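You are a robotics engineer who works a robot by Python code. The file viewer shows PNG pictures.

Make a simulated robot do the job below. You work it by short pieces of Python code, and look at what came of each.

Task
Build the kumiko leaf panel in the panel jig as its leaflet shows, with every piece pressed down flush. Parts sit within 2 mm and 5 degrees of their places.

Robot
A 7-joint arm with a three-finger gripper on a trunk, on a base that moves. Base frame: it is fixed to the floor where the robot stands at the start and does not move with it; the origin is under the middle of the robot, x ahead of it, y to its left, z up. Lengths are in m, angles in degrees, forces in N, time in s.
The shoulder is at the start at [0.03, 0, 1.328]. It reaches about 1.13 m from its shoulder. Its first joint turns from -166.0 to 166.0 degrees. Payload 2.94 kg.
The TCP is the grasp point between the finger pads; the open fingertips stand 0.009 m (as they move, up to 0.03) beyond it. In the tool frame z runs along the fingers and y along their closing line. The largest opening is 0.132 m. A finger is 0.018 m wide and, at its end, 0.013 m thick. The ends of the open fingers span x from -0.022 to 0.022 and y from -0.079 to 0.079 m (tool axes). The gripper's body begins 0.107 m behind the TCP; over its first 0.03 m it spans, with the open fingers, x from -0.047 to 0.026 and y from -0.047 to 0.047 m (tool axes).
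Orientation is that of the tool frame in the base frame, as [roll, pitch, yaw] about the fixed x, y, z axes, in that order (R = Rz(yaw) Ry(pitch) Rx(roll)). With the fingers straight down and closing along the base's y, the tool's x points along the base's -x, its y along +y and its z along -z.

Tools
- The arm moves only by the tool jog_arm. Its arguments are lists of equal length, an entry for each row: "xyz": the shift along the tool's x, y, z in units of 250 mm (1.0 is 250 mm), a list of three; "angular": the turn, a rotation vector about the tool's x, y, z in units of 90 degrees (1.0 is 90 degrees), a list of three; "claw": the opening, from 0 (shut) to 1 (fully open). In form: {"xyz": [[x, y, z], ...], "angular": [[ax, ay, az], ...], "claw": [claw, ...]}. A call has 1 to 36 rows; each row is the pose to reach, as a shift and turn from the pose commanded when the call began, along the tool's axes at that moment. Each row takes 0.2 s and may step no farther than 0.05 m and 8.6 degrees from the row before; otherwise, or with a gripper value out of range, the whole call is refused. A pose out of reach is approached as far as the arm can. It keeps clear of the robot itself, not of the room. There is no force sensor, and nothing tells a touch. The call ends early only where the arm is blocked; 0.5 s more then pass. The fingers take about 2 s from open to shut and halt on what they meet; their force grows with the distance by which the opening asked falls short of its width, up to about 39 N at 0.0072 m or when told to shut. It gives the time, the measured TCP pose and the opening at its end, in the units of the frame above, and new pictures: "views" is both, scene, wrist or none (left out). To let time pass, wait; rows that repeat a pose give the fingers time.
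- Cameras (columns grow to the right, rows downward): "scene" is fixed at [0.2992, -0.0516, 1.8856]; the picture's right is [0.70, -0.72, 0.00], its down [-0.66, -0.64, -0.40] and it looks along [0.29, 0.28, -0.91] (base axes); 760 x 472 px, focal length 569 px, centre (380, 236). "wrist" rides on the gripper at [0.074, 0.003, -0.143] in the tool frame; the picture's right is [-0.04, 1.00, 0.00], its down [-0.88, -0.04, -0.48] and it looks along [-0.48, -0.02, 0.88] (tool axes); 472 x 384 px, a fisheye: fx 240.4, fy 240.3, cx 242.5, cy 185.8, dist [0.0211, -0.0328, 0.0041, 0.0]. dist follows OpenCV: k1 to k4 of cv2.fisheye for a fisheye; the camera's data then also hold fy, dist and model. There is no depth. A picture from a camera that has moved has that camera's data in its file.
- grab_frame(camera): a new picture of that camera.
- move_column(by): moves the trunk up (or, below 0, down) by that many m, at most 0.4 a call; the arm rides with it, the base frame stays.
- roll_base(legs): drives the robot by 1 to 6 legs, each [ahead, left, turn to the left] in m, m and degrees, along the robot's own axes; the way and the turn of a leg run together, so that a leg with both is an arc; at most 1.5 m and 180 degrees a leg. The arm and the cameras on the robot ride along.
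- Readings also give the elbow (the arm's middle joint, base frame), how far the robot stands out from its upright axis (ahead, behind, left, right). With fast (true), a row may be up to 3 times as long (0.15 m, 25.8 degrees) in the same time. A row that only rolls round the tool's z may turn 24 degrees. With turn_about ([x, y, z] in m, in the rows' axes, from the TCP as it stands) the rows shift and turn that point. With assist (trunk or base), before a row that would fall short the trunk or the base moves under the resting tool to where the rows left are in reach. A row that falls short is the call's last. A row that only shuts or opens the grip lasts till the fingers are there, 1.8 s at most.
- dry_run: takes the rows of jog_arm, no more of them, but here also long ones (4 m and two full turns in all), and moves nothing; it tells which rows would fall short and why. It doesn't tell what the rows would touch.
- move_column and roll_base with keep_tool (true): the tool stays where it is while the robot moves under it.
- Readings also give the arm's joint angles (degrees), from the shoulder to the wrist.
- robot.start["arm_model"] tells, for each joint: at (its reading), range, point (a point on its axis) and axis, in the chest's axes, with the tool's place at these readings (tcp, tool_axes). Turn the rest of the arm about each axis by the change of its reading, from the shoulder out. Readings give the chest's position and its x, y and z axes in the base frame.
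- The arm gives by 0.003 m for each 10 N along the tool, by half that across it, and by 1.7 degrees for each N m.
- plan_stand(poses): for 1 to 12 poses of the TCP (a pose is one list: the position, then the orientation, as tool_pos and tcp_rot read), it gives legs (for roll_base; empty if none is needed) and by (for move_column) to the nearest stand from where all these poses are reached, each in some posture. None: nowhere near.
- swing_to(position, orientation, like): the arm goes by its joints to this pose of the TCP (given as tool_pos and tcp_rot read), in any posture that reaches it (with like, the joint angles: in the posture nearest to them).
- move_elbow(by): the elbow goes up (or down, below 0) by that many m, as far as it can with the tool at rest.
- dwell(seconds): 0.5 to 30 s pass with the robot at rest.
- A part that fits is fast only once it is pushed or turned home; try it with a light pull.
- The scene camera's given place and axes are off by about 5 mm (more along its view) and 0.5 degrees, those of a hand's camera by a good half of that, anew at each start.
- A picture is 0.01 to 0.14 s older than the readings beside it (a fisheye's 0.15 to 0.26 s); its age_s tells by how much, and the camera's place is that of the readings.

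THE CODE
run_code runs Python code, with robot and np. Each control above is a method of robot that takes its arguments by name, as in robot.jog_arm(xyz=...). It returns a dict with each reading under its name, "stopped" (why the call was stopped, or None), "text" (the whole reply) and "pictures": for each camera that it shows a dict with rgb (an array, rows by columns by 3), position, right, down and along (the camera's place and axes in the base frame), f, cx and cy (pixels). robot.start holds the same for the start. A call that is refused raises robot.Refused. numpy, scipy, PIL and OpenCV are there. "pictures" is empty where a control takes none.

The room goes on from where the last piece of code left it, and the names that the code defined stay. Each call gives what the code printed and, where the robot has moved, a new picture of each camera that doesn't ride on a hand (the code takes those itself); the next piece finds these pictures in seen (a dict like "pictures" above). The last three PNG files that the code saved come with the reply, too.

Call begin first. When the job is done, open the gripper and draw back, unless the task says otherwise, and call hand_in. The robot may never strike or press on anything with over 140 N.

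Request:
begin()

```text
The code runs in /workdir/runs/start0.
time: 0.0
tool_pos: [0.4736, -0.2517, 1.1103]
tcp_rot: [-180.0, -0.2, -180.0]
gripper_width: 0.1319
joint angles: [29.6, 7.1, 38.1, 96.3, 0.1, 38.4, -29.6]
elbow: [0.2178, -0.1049, 1.6769]
trunk travel left (down, up): [-0.392, 0.148]
robot x, y, heading: [0.0008, 0.003, -0.1]
stands out: [0.541, 0.291, 0.289, 0.339]
chest position: [0.0051, -0.0025, 1.3276]
chest axes: [[1.0, 0.0, -0.0038], [0.0, 1.0, 0.0009], [0.0038, -0.0009, 1.0]]
at 0 s; pictures: scene
```

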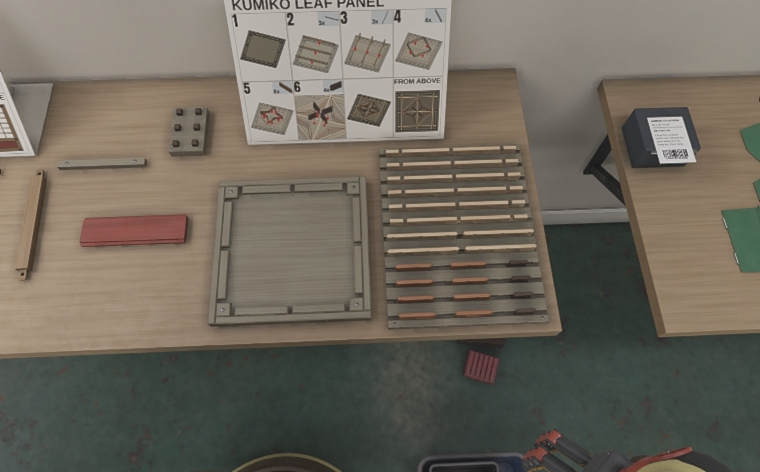

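```python
import json, os
from PIL import Image
s=robot.start
for k,v in s.items():
    if k!='pictures': print(k, v)
print(s['pictures'].keys())
for k,p in s['pictures'].items():
    print({a:b for a,b in p.items() if a!='rgb'})
im=Image.fromarray(s['pictures']['scene']['rgb'])
im.crop((215,0,465,150)).resize((1250,750),Image.LANCZOS).save('leaf.png')
im.crop((190,130,570,340)).resize((1520,840),Image.LANCZOS).save('tab.png')
r=robot.grab_frame(camera='wrist')
print(r['text'])
p=r['pictures']['wrist']
print({a:b for a,b in p.items() if a!='rgb'})
Image.fromarray(p['rgb']).save('w.png')
print(os.listdir('.'))
```

```text
stopped None
text time: 0.0
tool_pos: [0.4736, -0.2517, 1.1103]
tcp_rot: [-180.0, -0.2, -180.0]
gripper_width: 0.1319
joint angles: [29.6, 7.1, 38.1, 96.3, 0.1, 38.4, -29.6]
elbow: [0.2178, -0.1049, 1.6769]
trunk travel left (down, up): [-0.392, 0.148]
robot x, y, heading: [0.0008, 0.003, -0.1]
stands out: [0.541, 0.291, 0.289, 0.339]
chest position: [0.0051, -0.0025, 1.3276]
chest axes: [[1.0, 0.0, -0.0038], [0.0, 1.0, 0.0009], [0.0038, -0.0009, 1.0]]
time 0.0
tool_pos [0.4736, -0.2517, 1.1103]
tcp_rot [-180.0, -0.2, -180.0]
gripper_width 0.1319
joint angles [29.6, 7.1, 38.1, 96.3, 0.1, 38.4, -29.6]
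elbow [0.2178, -0.1049, 1.6769]
trunk travel left (down, up) [-0.392, 0.148]
robot x, y, heading [0.0008, 0.003, -0.1]
stands out [0.541, 0.291, 0.289, 0.339]
chest position [0.0051, -0.0025, 1.3276]
chest axes [[1.0, 0.0, -0.0038], [0.0, 1.0, 0.0009], [0.0038, -0.0009, 1.0]]
arm_model {'at': [29.56, 7.06, 38.09, 96.29, 0.11, 38.42, -29.65], 'range': [[-164.0, 164.0], [-84.0, 118.0], [-26.0, 95.0], [2.0, 147.0], [-164.0, 164.0], [-115.0, 115.0], [-172.0, 172.0]], 'point': [[0.0256, 0.001, -0.1768], [0.025, 0.0012, 0.0012], [0.048, -0.0122, 0.2232], [0.211, -0.1048, 0.3521], [0.3112, -0.1615, 0.2751], [0.4642, -0.248, 0.0563], [0.4646, -0.2481, -0.0137]], 'axis': [[0.0038, -0.0009, -1.0], [0.4933, 0.8698, 0.0011], [0.4933, 0.8698, 0.0011], [0.4933, 0.8698, 0.0011], [0.5452, -0.3082, -0.7796], [0.4946, 0.8691, 0.0023], [0.0064, -0.001, -1.0]], 'slides': [False, False, False, False, False, False, False], 'tcp': [0.4659, -0.2483, -0.2117], 'tool_axes': [[-1.0, 0.0, -0.0064], [0.0, 1.0, -0.001], [0.0064, -0.001, -1.0]]}
dict_keys(['scene', 'wrist'])
{'position': array([ 0.2992, -0.0516,  1.8856]), 'right': array([ 0.6979, -0.7162,  0.    ]), 'down': array([-0.655 , -0.6382, -0.4045]), 'along': array([ 0.2897,  0.2823, -0.9145]), 'f': 569.1, 'cx': 380.0, 'cy': 236.0, 'age_s': 0.115}
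{'position': array([ 0.4009, -0.2465,  1.2546]), 'right': array([ 4.46e-02,  9.99e-01, -1.00e-04]), 'down': array([ 0.8794, -0.0393,  0.4744]), 'along': array([ 0.474 , -0.0212, -0.8804]), 'f': 240.4, 'cx': 242.5, 'cy': 185.8, 'fy': 240.3, 'dist': array([ 0.0211, -0.0328,  0.0041,  0.    ]), 'model': 'fisheye', 'age_s': 0.226}
taken
{'position': array([ 0.4009, -0.2465,  1.2546]), 'right': array([ 4.46e-02,  9.99e-01, -1.00e-04]), 'down': array([ 0.8794, -0.0393,  0.4744]), 'along': array([ 0.474 , -0.0212, -0.8804]), 'f': 240.4, 'cx': 242.5, 'cy': 185.8, 'fy': 240.3, 'dist': array([ 0.0211, -0.0328,  0.0041,  0.    ]), 'model': 'fisheye', 'age_s': 0.226}
['now.json', '.link', 'leaf.png', '.new', '.mark', 'tab.png', 'w.png', '.shown', 'printed.txt', 'pics']
at 0 s; pictures: leaf.png, tab.png, w.png
```

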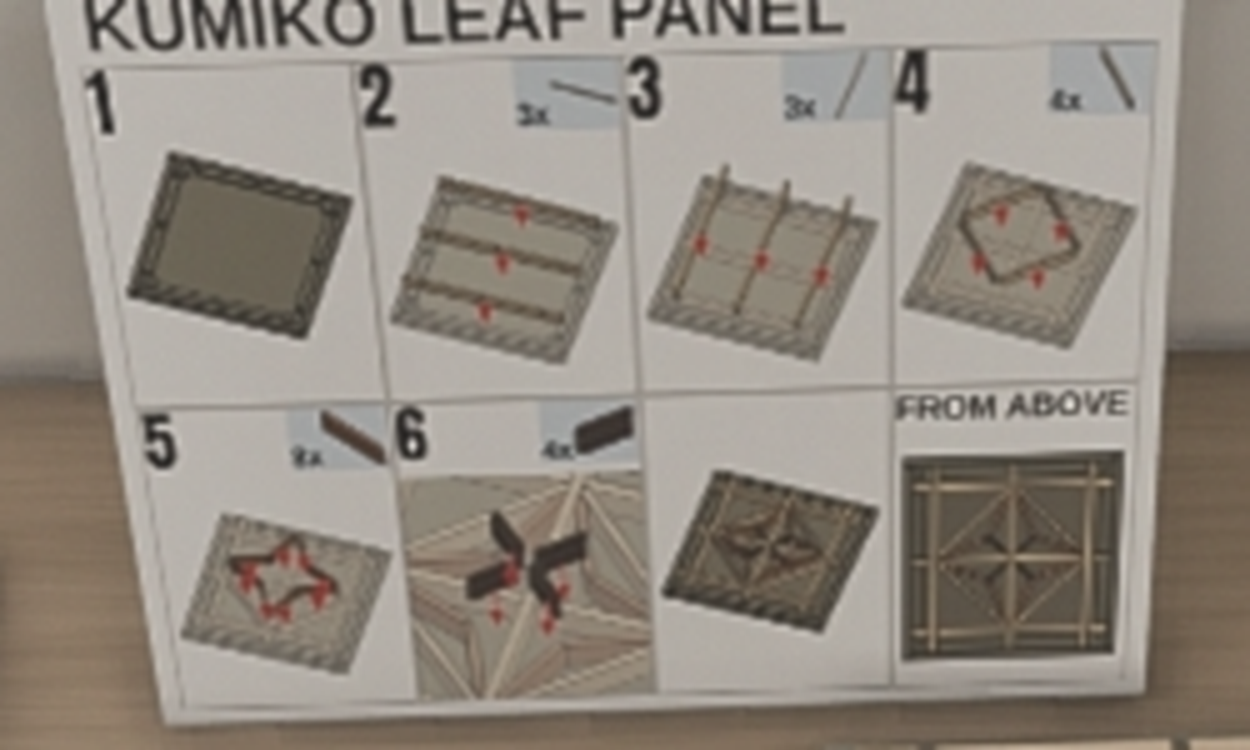

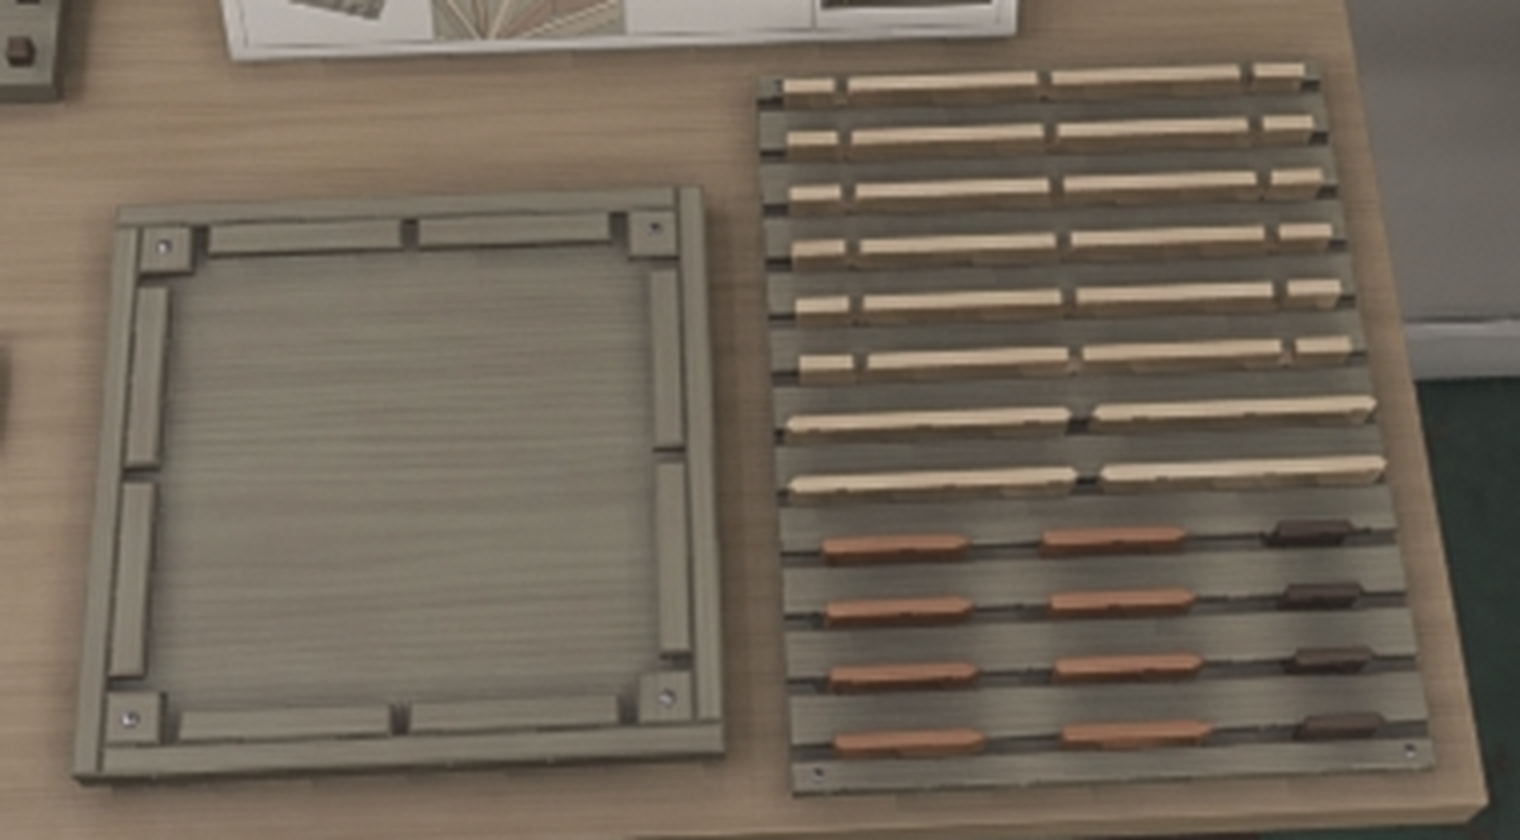

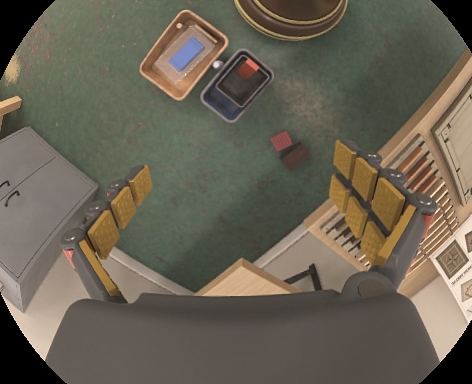

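```python
import cv2, time, pickle
from scipy.spatial.transform import Rotation as Rot
from PIL import Image, ImageDraw
np.set_printoptions(precision=4, suppress=True, linewidth=150)
def RR(rpy): return Rot.from_euler('xyz',rpy,degrees=True).as_matrix()
ST={'last':robot.start}
def upd(r):
    if 'tool_pos' in r: ST['last']=r
    return r
def meas():
    r=ST['last']; return np.array(r['tool_pos'],float), RR(r['tcp_rot'])
def Rdown(yaw,tilt=0):
    # yaw 0: tool x along -X base ; tilt about tool y (deg)
    R=Rot.from_euler('z',yaw,degrees=True).as_matrix()@np.diag([-1.,1,-1])
    return R@Rot.from_euler('y',tilt,degrees=True).as_matrix()
p0,R0=meas()
ST['cp']=p0.copy(); ST['cR']=R0.copy(); ST['claw']=1.0
def rows_to(p,R,step=0.045,astep=8.0,minrows=1):
    cp,cR=ST['cp'],ST['cR']
    d=cR.T@(np.array(p)-cp); rv=Rot.from_matrix(cR.T@R).as_rotvec(degrees=True)
    n=int(max(minrows,np.ceil(np.linalg.norm(d)/step),np.ceil(np.linalg.norm(rv)/astep)))
    return d,rv,n
def move(p,R=None,claw=None,step=0.045,astep=8.0,views=None,hold=0,quiet=False):
    if R is None: R=ST['cR']
    if claw is None: claw=ST['claw']
    p=np.array(p,float)
    while True:
        d,rv,n=rows_to(p,R,step,astep)
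        m=min(n,36-hold)
        fr=[(i+1)/n for i in range(m)]
        last=(m==n)
        if last: fr+= [1.0]*hold
        kw={}
        if views and last: kw['views']=views
        r=upd(robot.jog_arm(xyz=[list(map(float,d*f/0.25)) for f in fr],angular=[list(map(float,rv*f/90)) for f in fr],claw=[float(claw)]*len(fr),**kw))
        f=fr[-1]
        ST['cp']=ST['cp']+ST['cR']@(d*f); ST['cR']=ST['cR']@Rot.from_rotvec(rv*f,degrees=True).as_matrix(); ST['claw']=claw
        if r['stopped']:
            print('STOPPED',r['text']); 
            mp,mR=meas(); ST['cp']=mp; ST['cR']=mR
            break
        if last: break
    if not quiet: rep()
    return r
def rep():
    mp,mR=meas(); r=ST['last']
    print('t',r['time'],'pos',mp,'rot',r['tcp_rot'],'w',r['gripper_width'],'err mm',np.round((mp-ST['cp'])*1000,1),'aerr',np.round(Rot.from_matrix(mR@ST['cR'].T).as_rotvec(degrees=True),2))
def sray(px,c):
    d=c['along']+c['right']*(px[0]-c['cx'])/c['f']+c['down']*(px[1]-c['cy'])/c['f']
    return d/np.linalg.norm(d)
def sback(px,c,z):
    d=sray(px,c); return c['position']+d*(z-c['position'][2])/d[2]
sc0=robot.start['pictures']['scene']
for z in (0.75,0.85,0.95):
    print(z,[sback(px,sc0,z)[:2] for px in [(290,250),(465,240),(345,142),(562,333),(0,355)]])
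print(robot.dry_run(xyz=[[0,1.6,-0.4]],angular=[[0,0,-0.5]],claw=[1.0])['text'])
```

```text
0.75 [array([0.4997, 0.415 ]), array([0.7812, 0.1599]), array([0.7747, 0.5268]), array([ 0.7625, -0.1157]), array([-0.0569,  0.6612])]
0.85 [array([0.482 , 0.3739]), array([0.7387, 0.1413]), array([0.7329, 0.4759]), array([ 0.7217, -0.1101]), array([-0.0255,  0.5984])]
0.95 [array([0.4644, 0.3328]), array([0.6963, 0.1226]), array([0.691 , 0.4249]), array([ 0.6809, -0.1044]), array([0.0058, 0.5356])]
every row is in reach
at 0 s; pictures: scene
```

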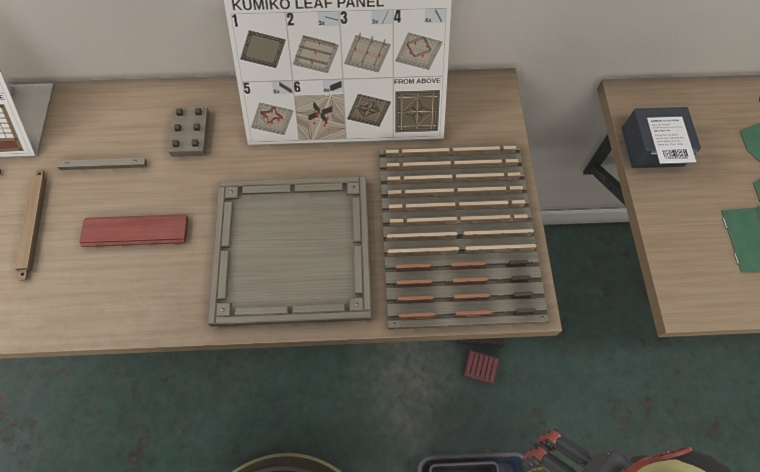

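```python
def Kof(c): return np.array([[c['f'],0,c['cx']],[0,c['fy'],c['cy']],[0,0,1.]])
def wray_cam(px,c):
    u=cv2.fisheye.undistortPoints(np.array(px,float).reshape(-1,1,2),Kof(c),np.array(c['dist'],float)).reshape(-1,2)
    d=np.c_[u,np.ones(len(u))]; return d/np.linalg.norm(d,axis=1,keepdims=True)
def camR(c): return np.c_[c['right'],c['down'],c['along']]
def wray(px,c): return (camR(c)@wray_cam(px,c).T).T
def tri(os_,ds):
    A=np.zeros((3,3));b=np.zeros(3)
    for o,d in zip(os_,ds):
        M=np.eye(3)-np.outer(d,d);A+=M;b+=M@o
    x=np.linalg.solve(A,b)
    return x,[np.linalg.norm(np.cross(x-o,d)) for o,d in zip(os_,ds)]
w0=robot.start['pictures']['wrist']
print(tri([sc0['position'],w0['position']],[sray((562,332),sc0),wray((304,221),w0)[0]]))
```

```text
(array([ 0.7457, -0.113 ,  0.8002]), [np.float64(0.0023520283982591244), np.float64(0.0023484995480496512)])
at 0 s; pictures: none, as the robot has not moved
```

```python
def wshot(name=None,scale=2):
    r=robot.grab_frame(camera='wrist'); c=r['pictures']['wrist']
    if name: Image.fromarray(c['rgb']).resize((472*scale,384*scale),Image.LANCZOS).save(name)
    return c
r=move([0.52,0.33,1.10],Rdown(45))
print(r['text'])
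c=wshot('w.png',3)
```

```text
t 3.2 pos [0.5208 0.3309 1.1017] rot [-179.7, 0.1, -135.2] w 0.1319 err mm [0.8 0.9 1.7] aerr [-0.14 -0.28 -0.2 ]
time: 3.2
tool_pos: [0.5208, 0.3309, 1.1017]
tcp_rot: [-179.7, 0.1, -135.2]
gripper_width: 0.1319
joint angles: [-34.1, 18.1, 34.2, 84.4, -0.6, 43.0, -10.3]
elbow: [0.2548, 0.1505, 1.6441]
joints allow a turn about the tool's z of: [180.0, -160.0]
trunk travel left (down, up): [-0.392, 0.148]
robot x, y, heading: [0.0008, 0.003, -0.1]
stands out: [0.588, 0.291, 0.408, 0.27]
chest position: [0.0057, 0.0048, 1.3271]
chest axes: [[1.0, 0.0, -0.0042], [0.0, 1.0, -0.0032], [0.0042, 0.0032, 1.0]]
at 3 s; pictures: scene, w.png
```

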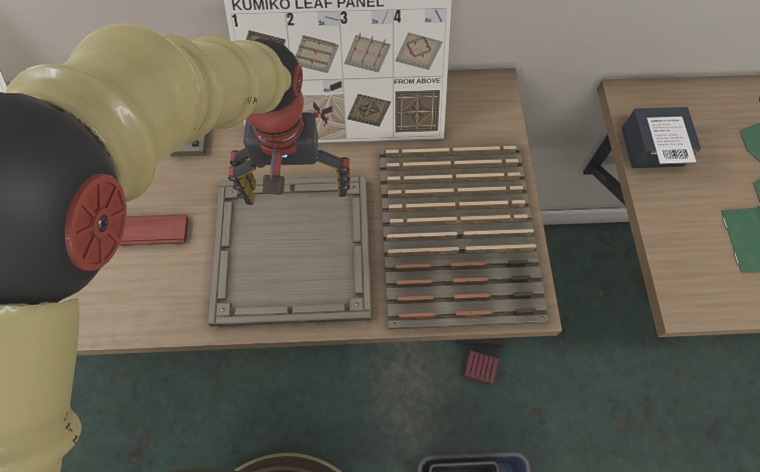

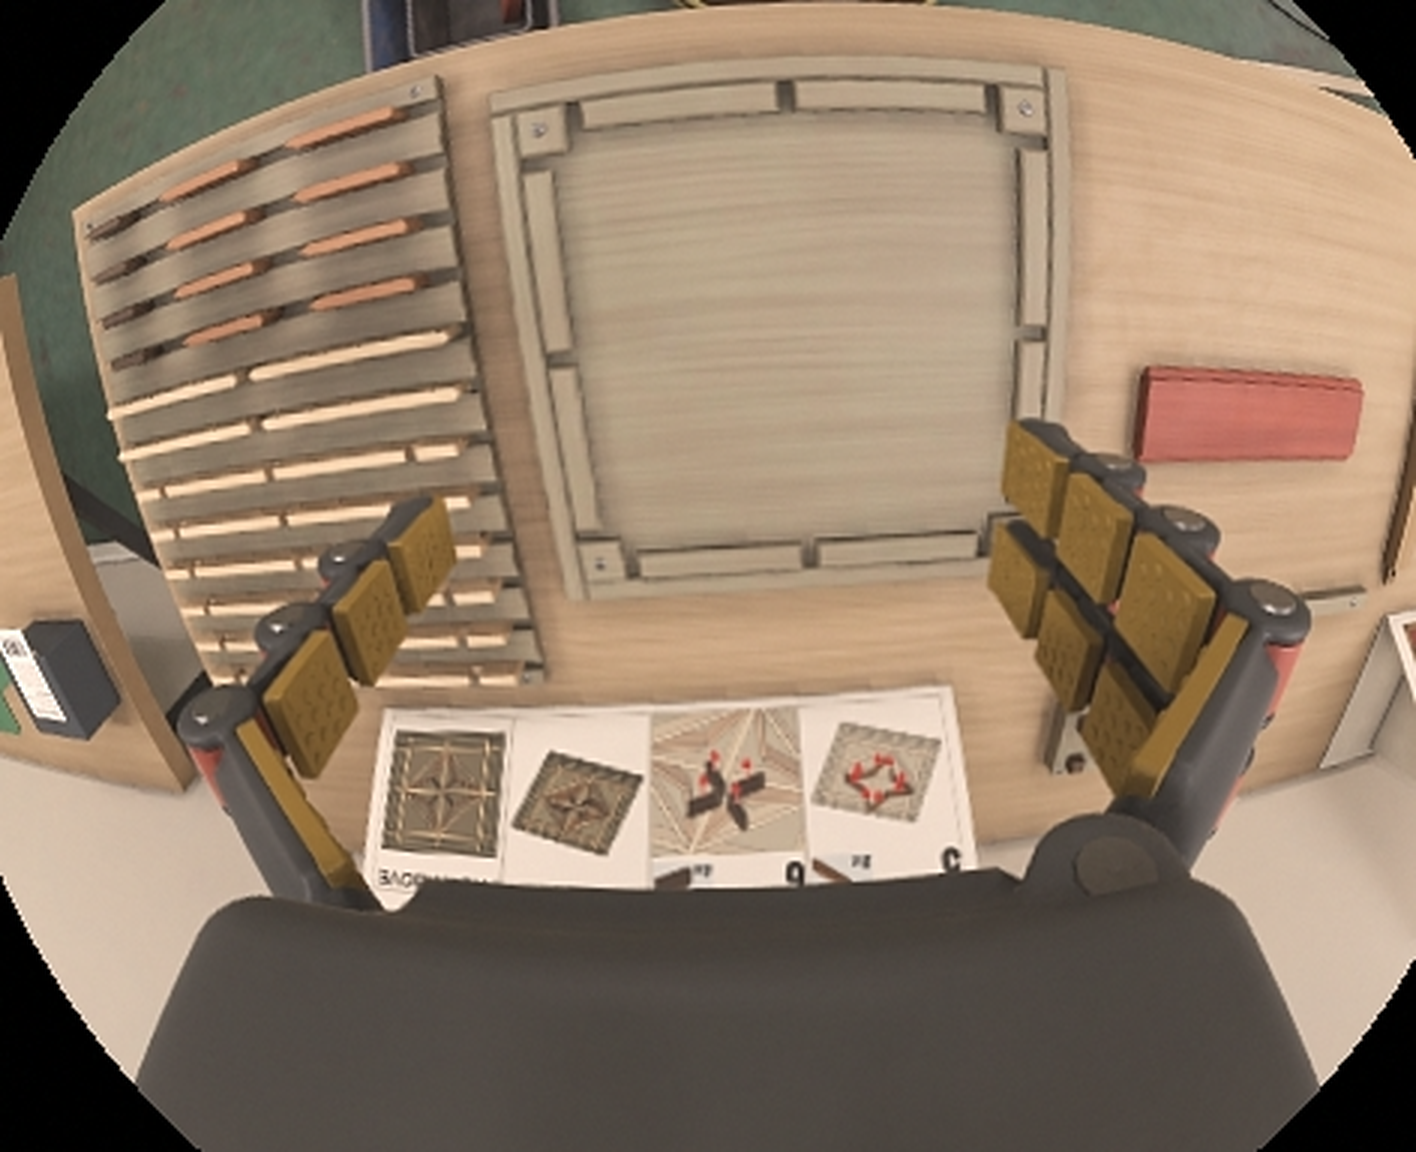

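```python
s2=np.sqrt(.5)
def uv(u,v,z): return np.array([s2*(u+v),s2*(v-u),z])
def touv(p): p=np.asarray(p); return np.stack([s2*(p[...,0]-p[...,1]),s2*(p[...,0]+p[...,1]),p[...,2]],-1)
views=[c]
for a,b in [((248,143),(950/3,687/3)),((444,138),(384/3,709/3)),((394,91),(505/3,858/3))]:
    x,e=tri([sc0['position'],c['position']],[sray(a,sc0),wray(b,c)[0]]); print(touv(x),e)
r=move(uv(0.18,0.78,0.98),Rdown(45,-32))
c=wshot()
Image.fromarray(c['rgb']).rotate(180).resize((472*3,384*3),Image.LANCZOS).save('w.png')
```

```text
[-0.0315  0.8838  0.8104] [np.float64(0.00605455950101759), np.float64(0.0060541798137912365)]
[0.3897 0.835  0.8879] [np.float64(0.0016370406780745136), np.float64(0.0016365357381199616)]
[0.2871 0.8896 0.9711] [np.float64(0.003484650217952699), np.float64(0.003484290662206621)]
t 5.5 pos [0.6772 0.4283 0.9808] rot [-179.8, 31.9, -134.8] w 0.1319 err mm [-1.6  4.   0.8] aerr [-0.19 -0.05  0.09]
at 6 s; pictures: scene, w.png
```

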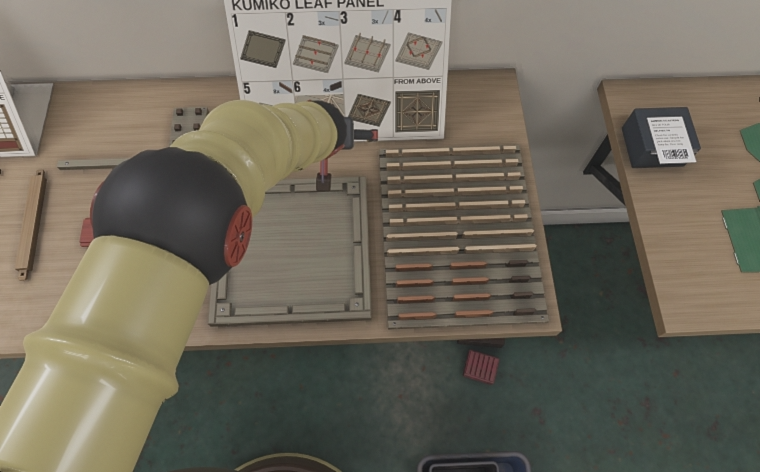

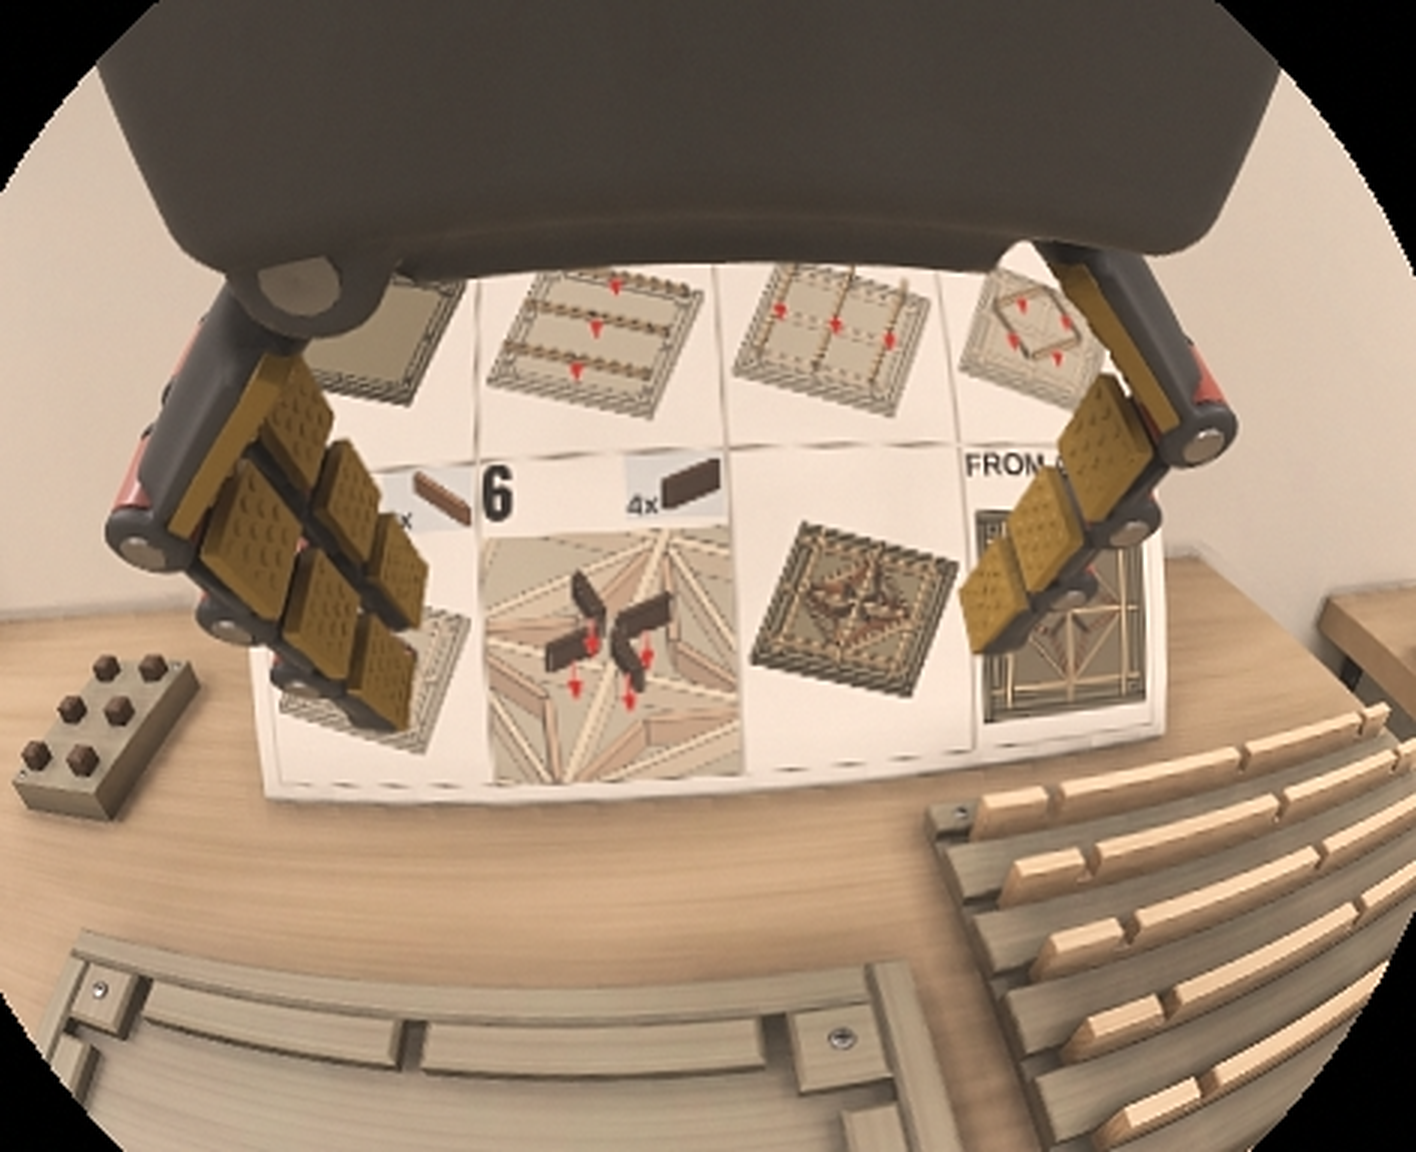

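```python
views.append(c)
r=move(uv(0.32,0.80,0.92),Rdown(45,-32))
c=wshot(); views.append(c)
Image.fromarray(c['rgb']).rotate(180).resize((472*3,384*3),Image.LANCZOS).save('w.png')
r=move(uv(0.18,0.82,1.05),Rdown(45,-45))
c=wshot(); views.append(c)
Image.fromarray(c['rgb']).rotate(180).resize((472*3,384*3),Image.LANCZOS).save('w2.png')
```

```text
t 7.3 pos [0.7933 0.34   0.9217] rot [-179.9, 32.0, -134.9] w 0.1319 err mm [1.3 0.6 1.7] aerr [-0.06 -0.06  0.05]
t 9.5 pos [0.7092 0.4562 1.0531] rot [-179.9, 45.0, -134.9] w 0.1319 err mm [2.1 3.7 3.1] aerr [-0.05 -0.05  0.03]
at 9 s; pictures: scene, w.png, w2.png
```

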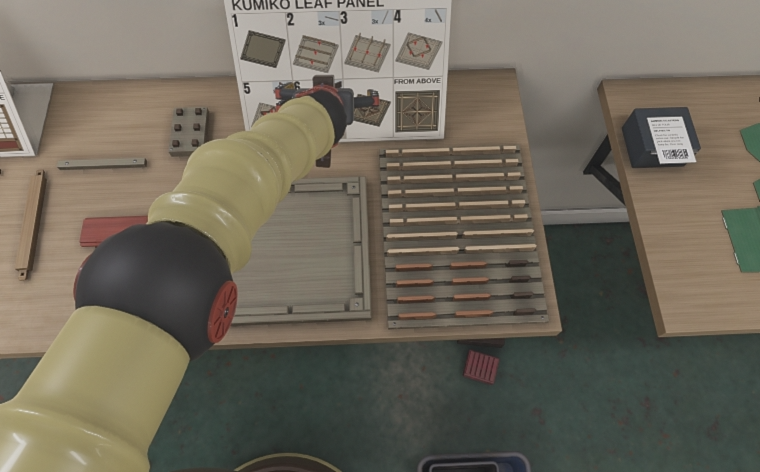

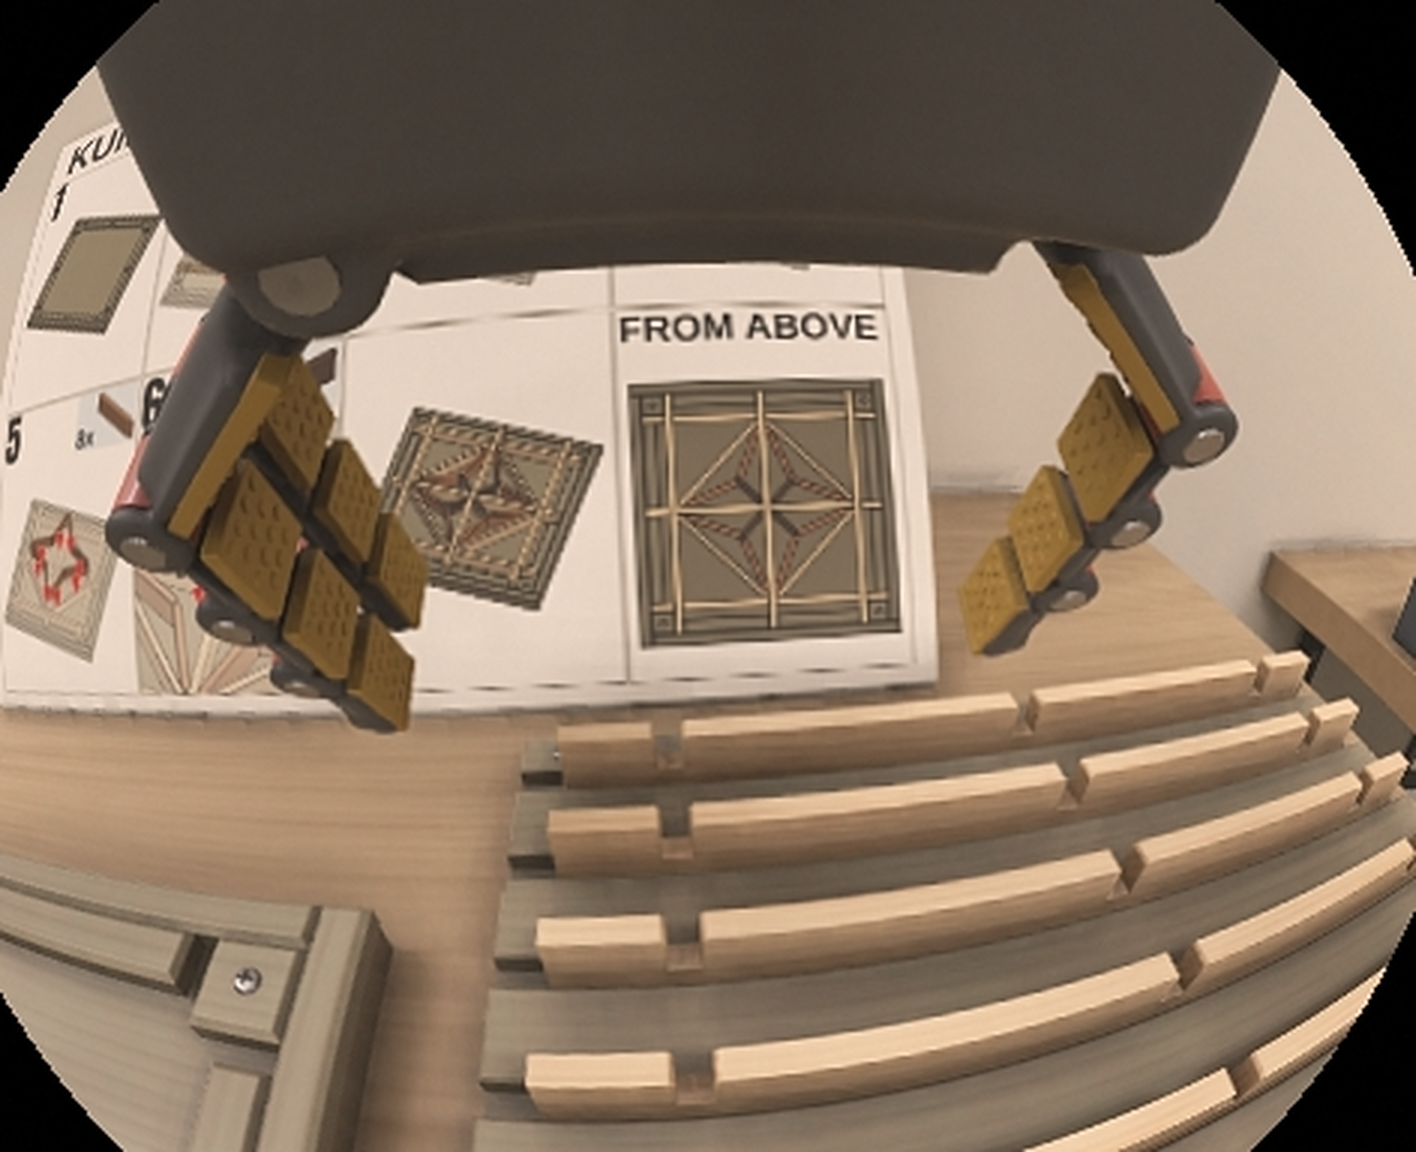

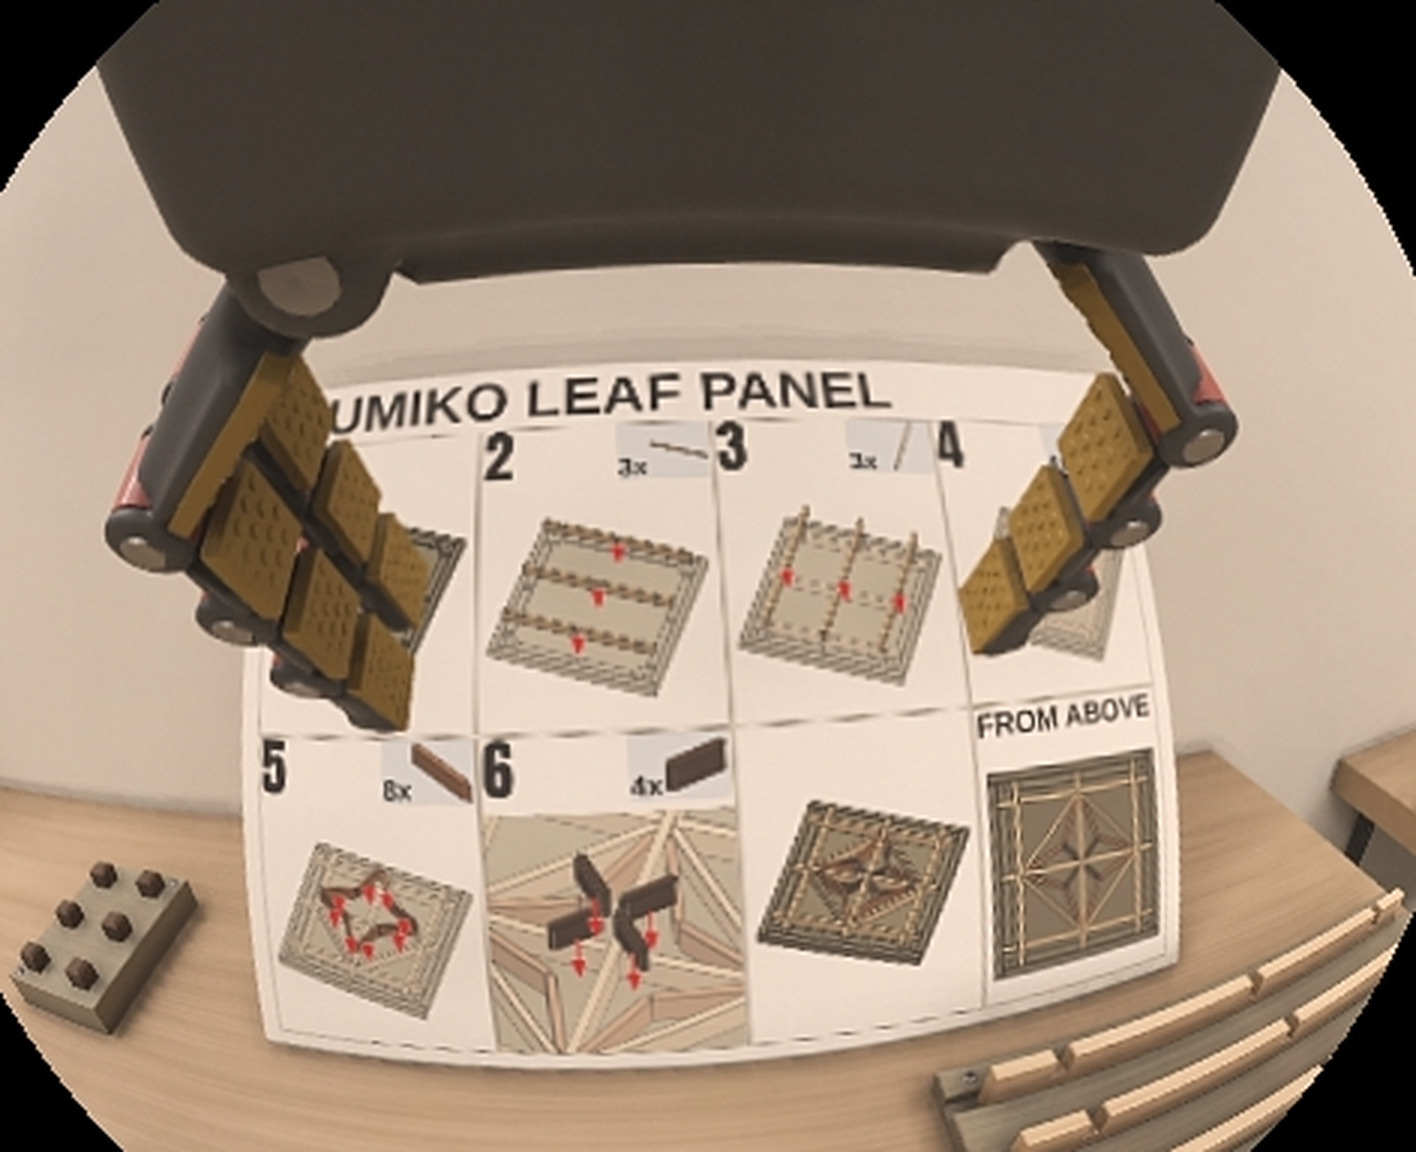

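```python
def shot(name,rot=True,scale=3):
    c=wshot(); c['tool']=meas(); views.append(c)
    if name:
        im=Image.fromarray(c['rgb'])
        if rot: im=im.rotate(180)
        im.resize((472*scale,384*scale),Image.LANCZOS).save(name)
    return c
move(uv(0.30,0.72,1.0),Rdown(45,-20))
move(uv(0.42,0.68,0.88),Rdown(45,-10)); shot('a.png')
move(uv(0.42,0.57,0.88),Rdown(45,0)); shot('b.png')
move(uv(0.52,0.55,0.87),Rdown(45,0)); shot('c.png');
```

```text
t 11.4 pos [0.7199 0.2991 1.0033] rot [180.0, 20.1, -135.0] w 0.1319 err mm [-1.3  2.1  3.3] aerr [ 0.07 -0.07  0.  ]
t 12.7 pos [0.7779 0.1862 0.8868] rot [179.9, 10.2, -135.1] w 0.1319 err mm [0.1 2.4 6.8] aerr [ 0.21 -0.07 -0.08]
t 13.9 pos [0.701  0.1069 0.8873] rot [179.4, 0.1, -135.2] w 0.1319 err mm [1.  0.8 7.3] aerr [ 0.5   0.35 -0.2 ]
t 15.5 pos [0.7638 0.0278 0.8772] rot [-179.9, 0.6, -136.0] w 0.1323 err mm [7.2 6.6 7.2] aerr [ 0.35 -0.5  -1.  ]
at 16 s; pictures: scene, a.png, b.png, c.png
```

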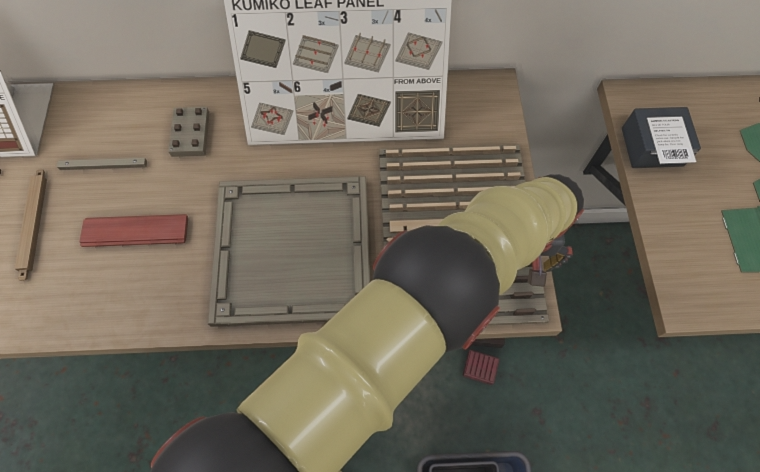

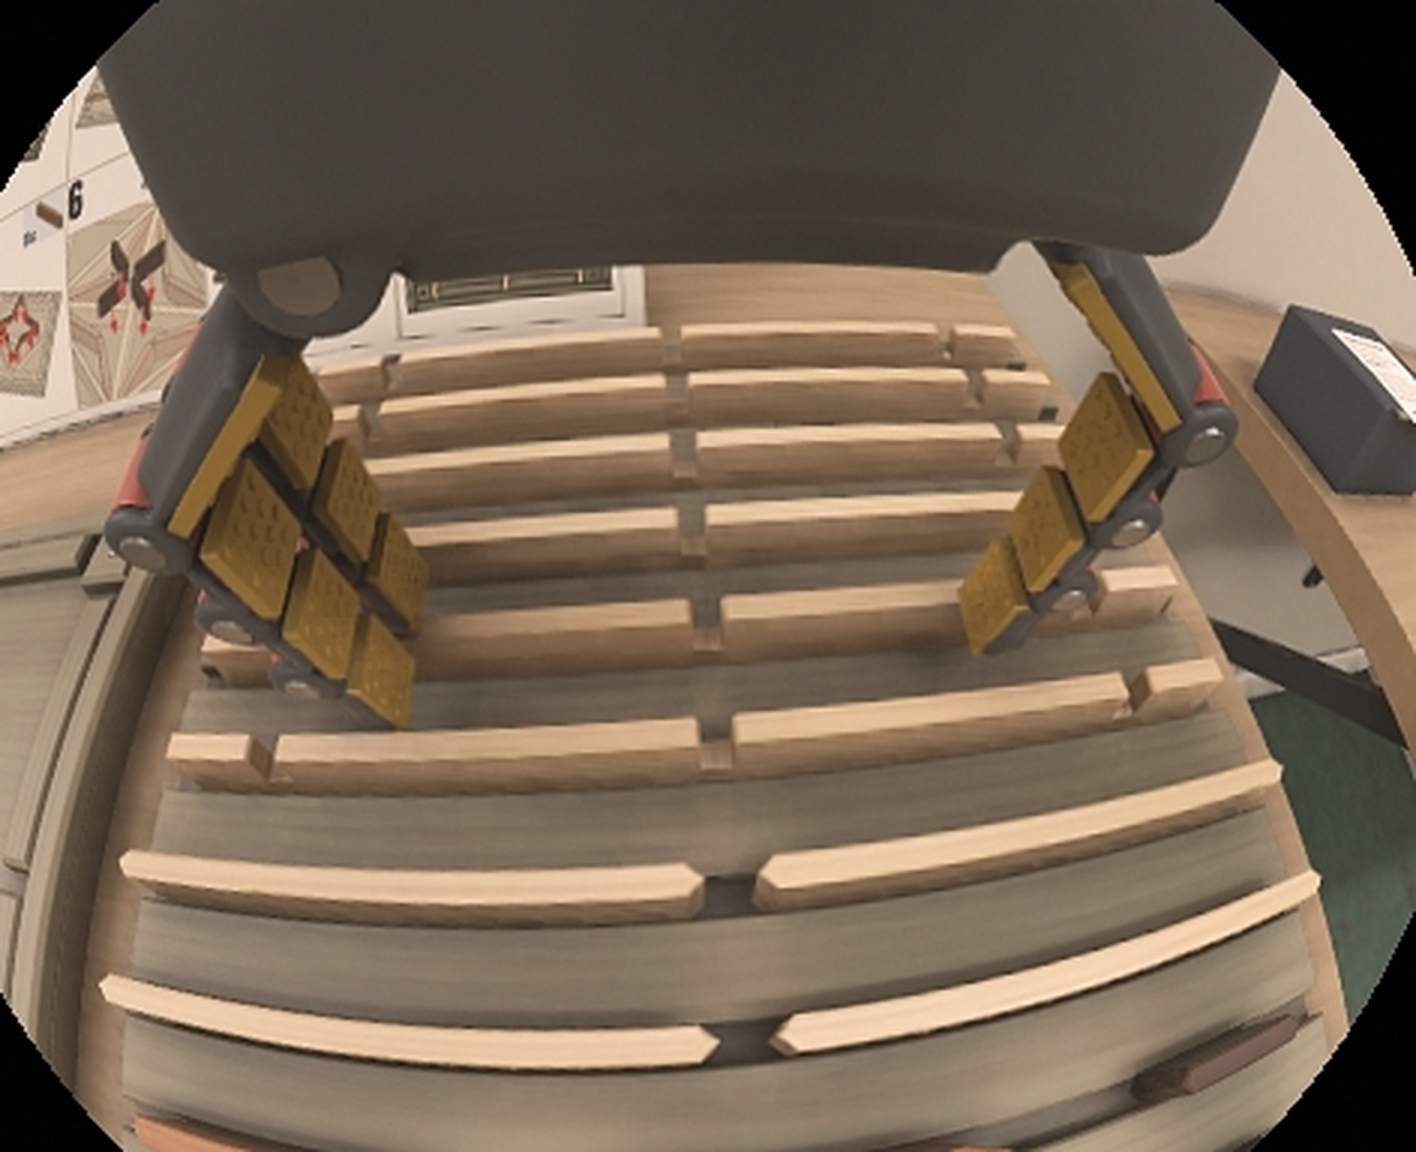

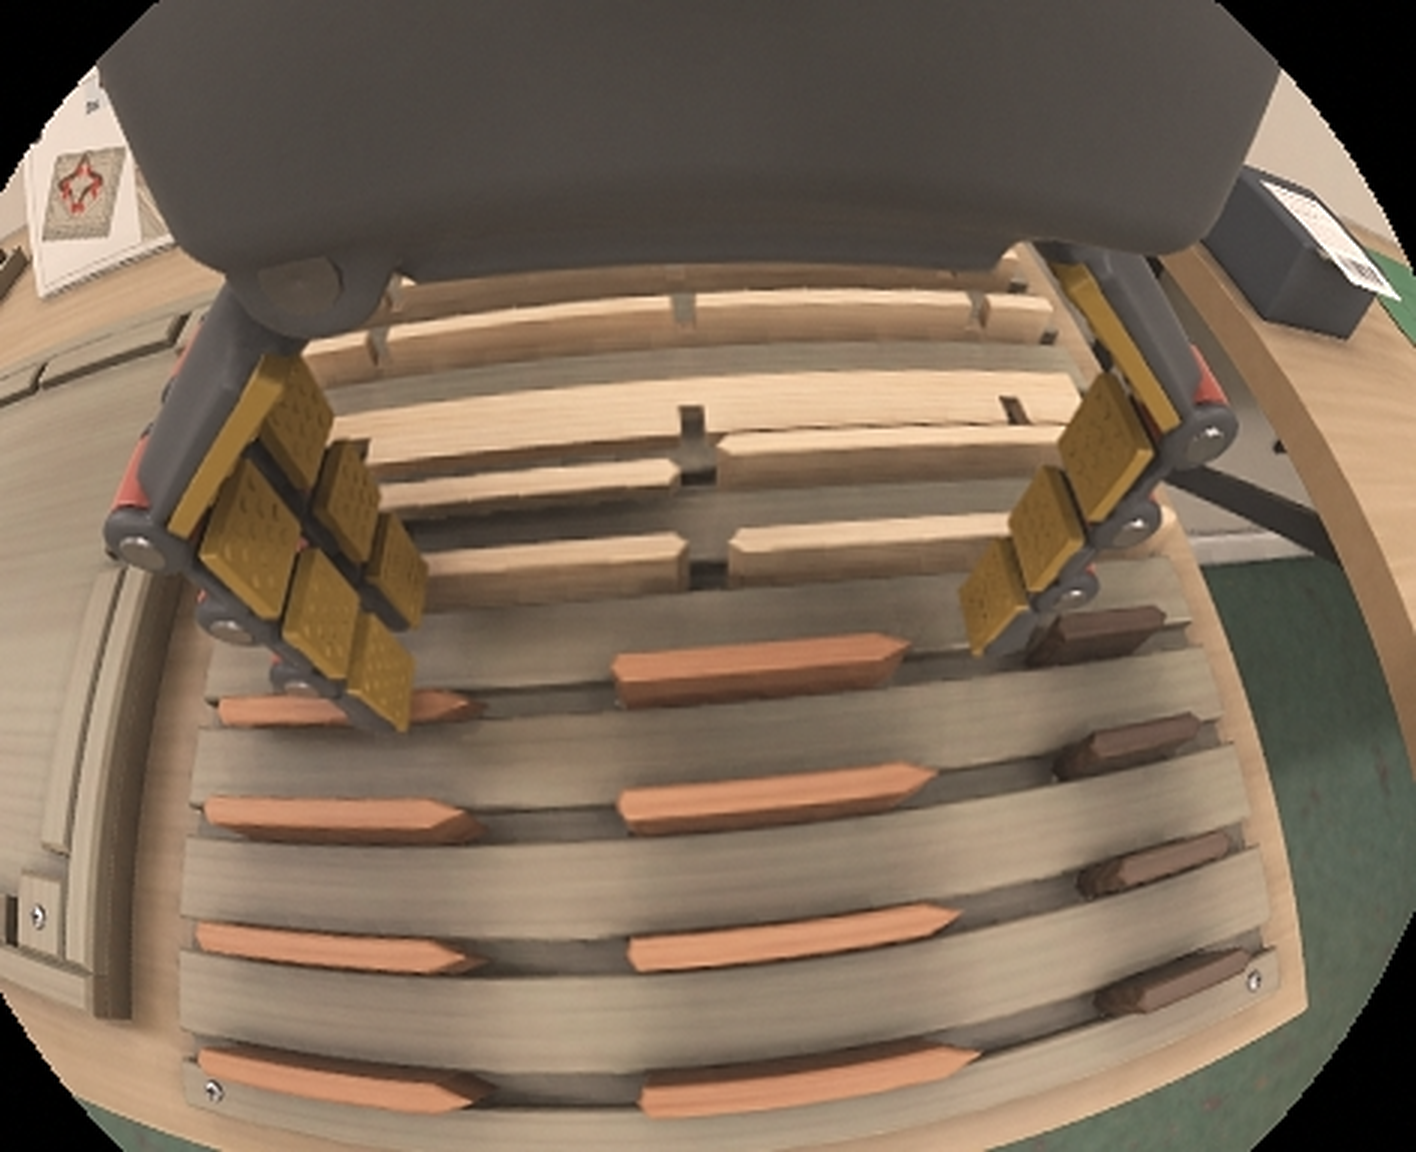

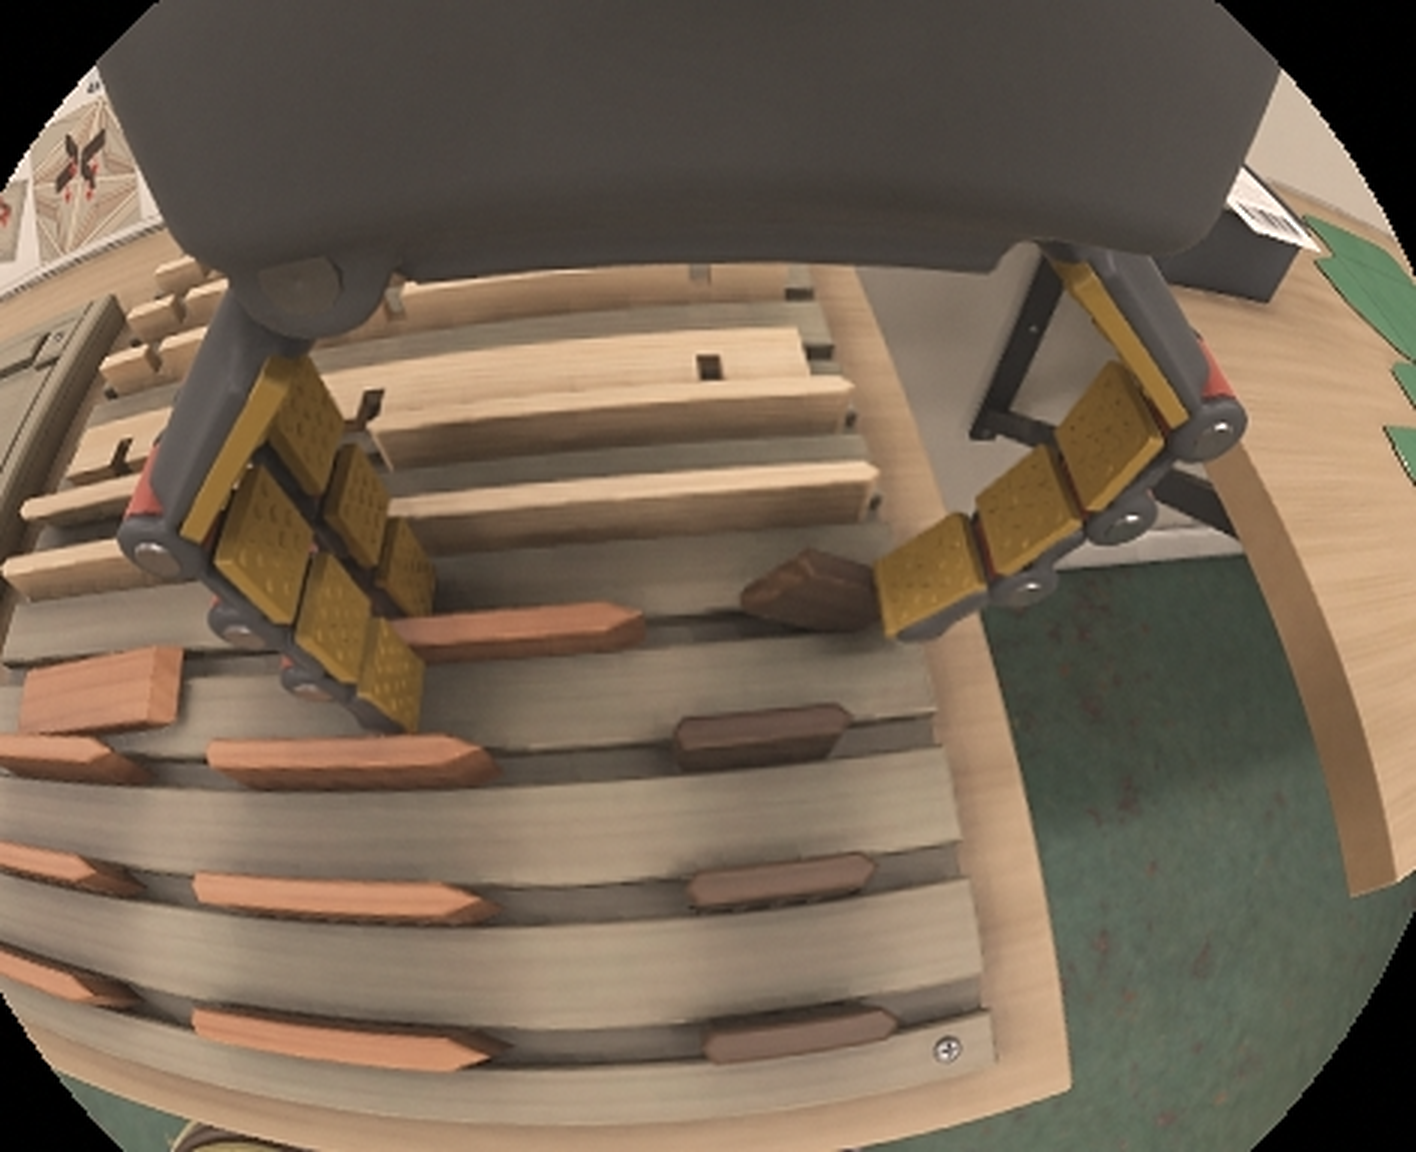

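```python
move(ST['cp']+[0,0,0.03],step=0.005)
move(ST['cp']+[0,0,0.06],step=0.02)
shot('a.png')
move(uv(0.43,0.60,0.98),Rdown(45,0)); shot('b.png');
```

```text
t 18.1 pos [0.7565 0.023  0.9026] rot [-179.8, -0.1, -134.9] w 0.1322 err mm [-0.1  1.8  2.6] aerr [-0.21 -0.07  0.1 ]
t 19.3 pos [0.758  0.0241 0.9603] rot [-179.8, -0.1, -134.9] w 0.1322 err mm [1.4 2.9 0.3] aerr [-0.21 -0.07  0.1 ]
t 20.4 pos [0.7283 0.1226 0.9822] rot [-179.6, 0.0, -134.9] w 0.1322 err mm [-0.   2.4  2.2] aerr [-0.28 -0.28  0.1 ]
at 20 s; pictures: scene, a.png, b.png
```

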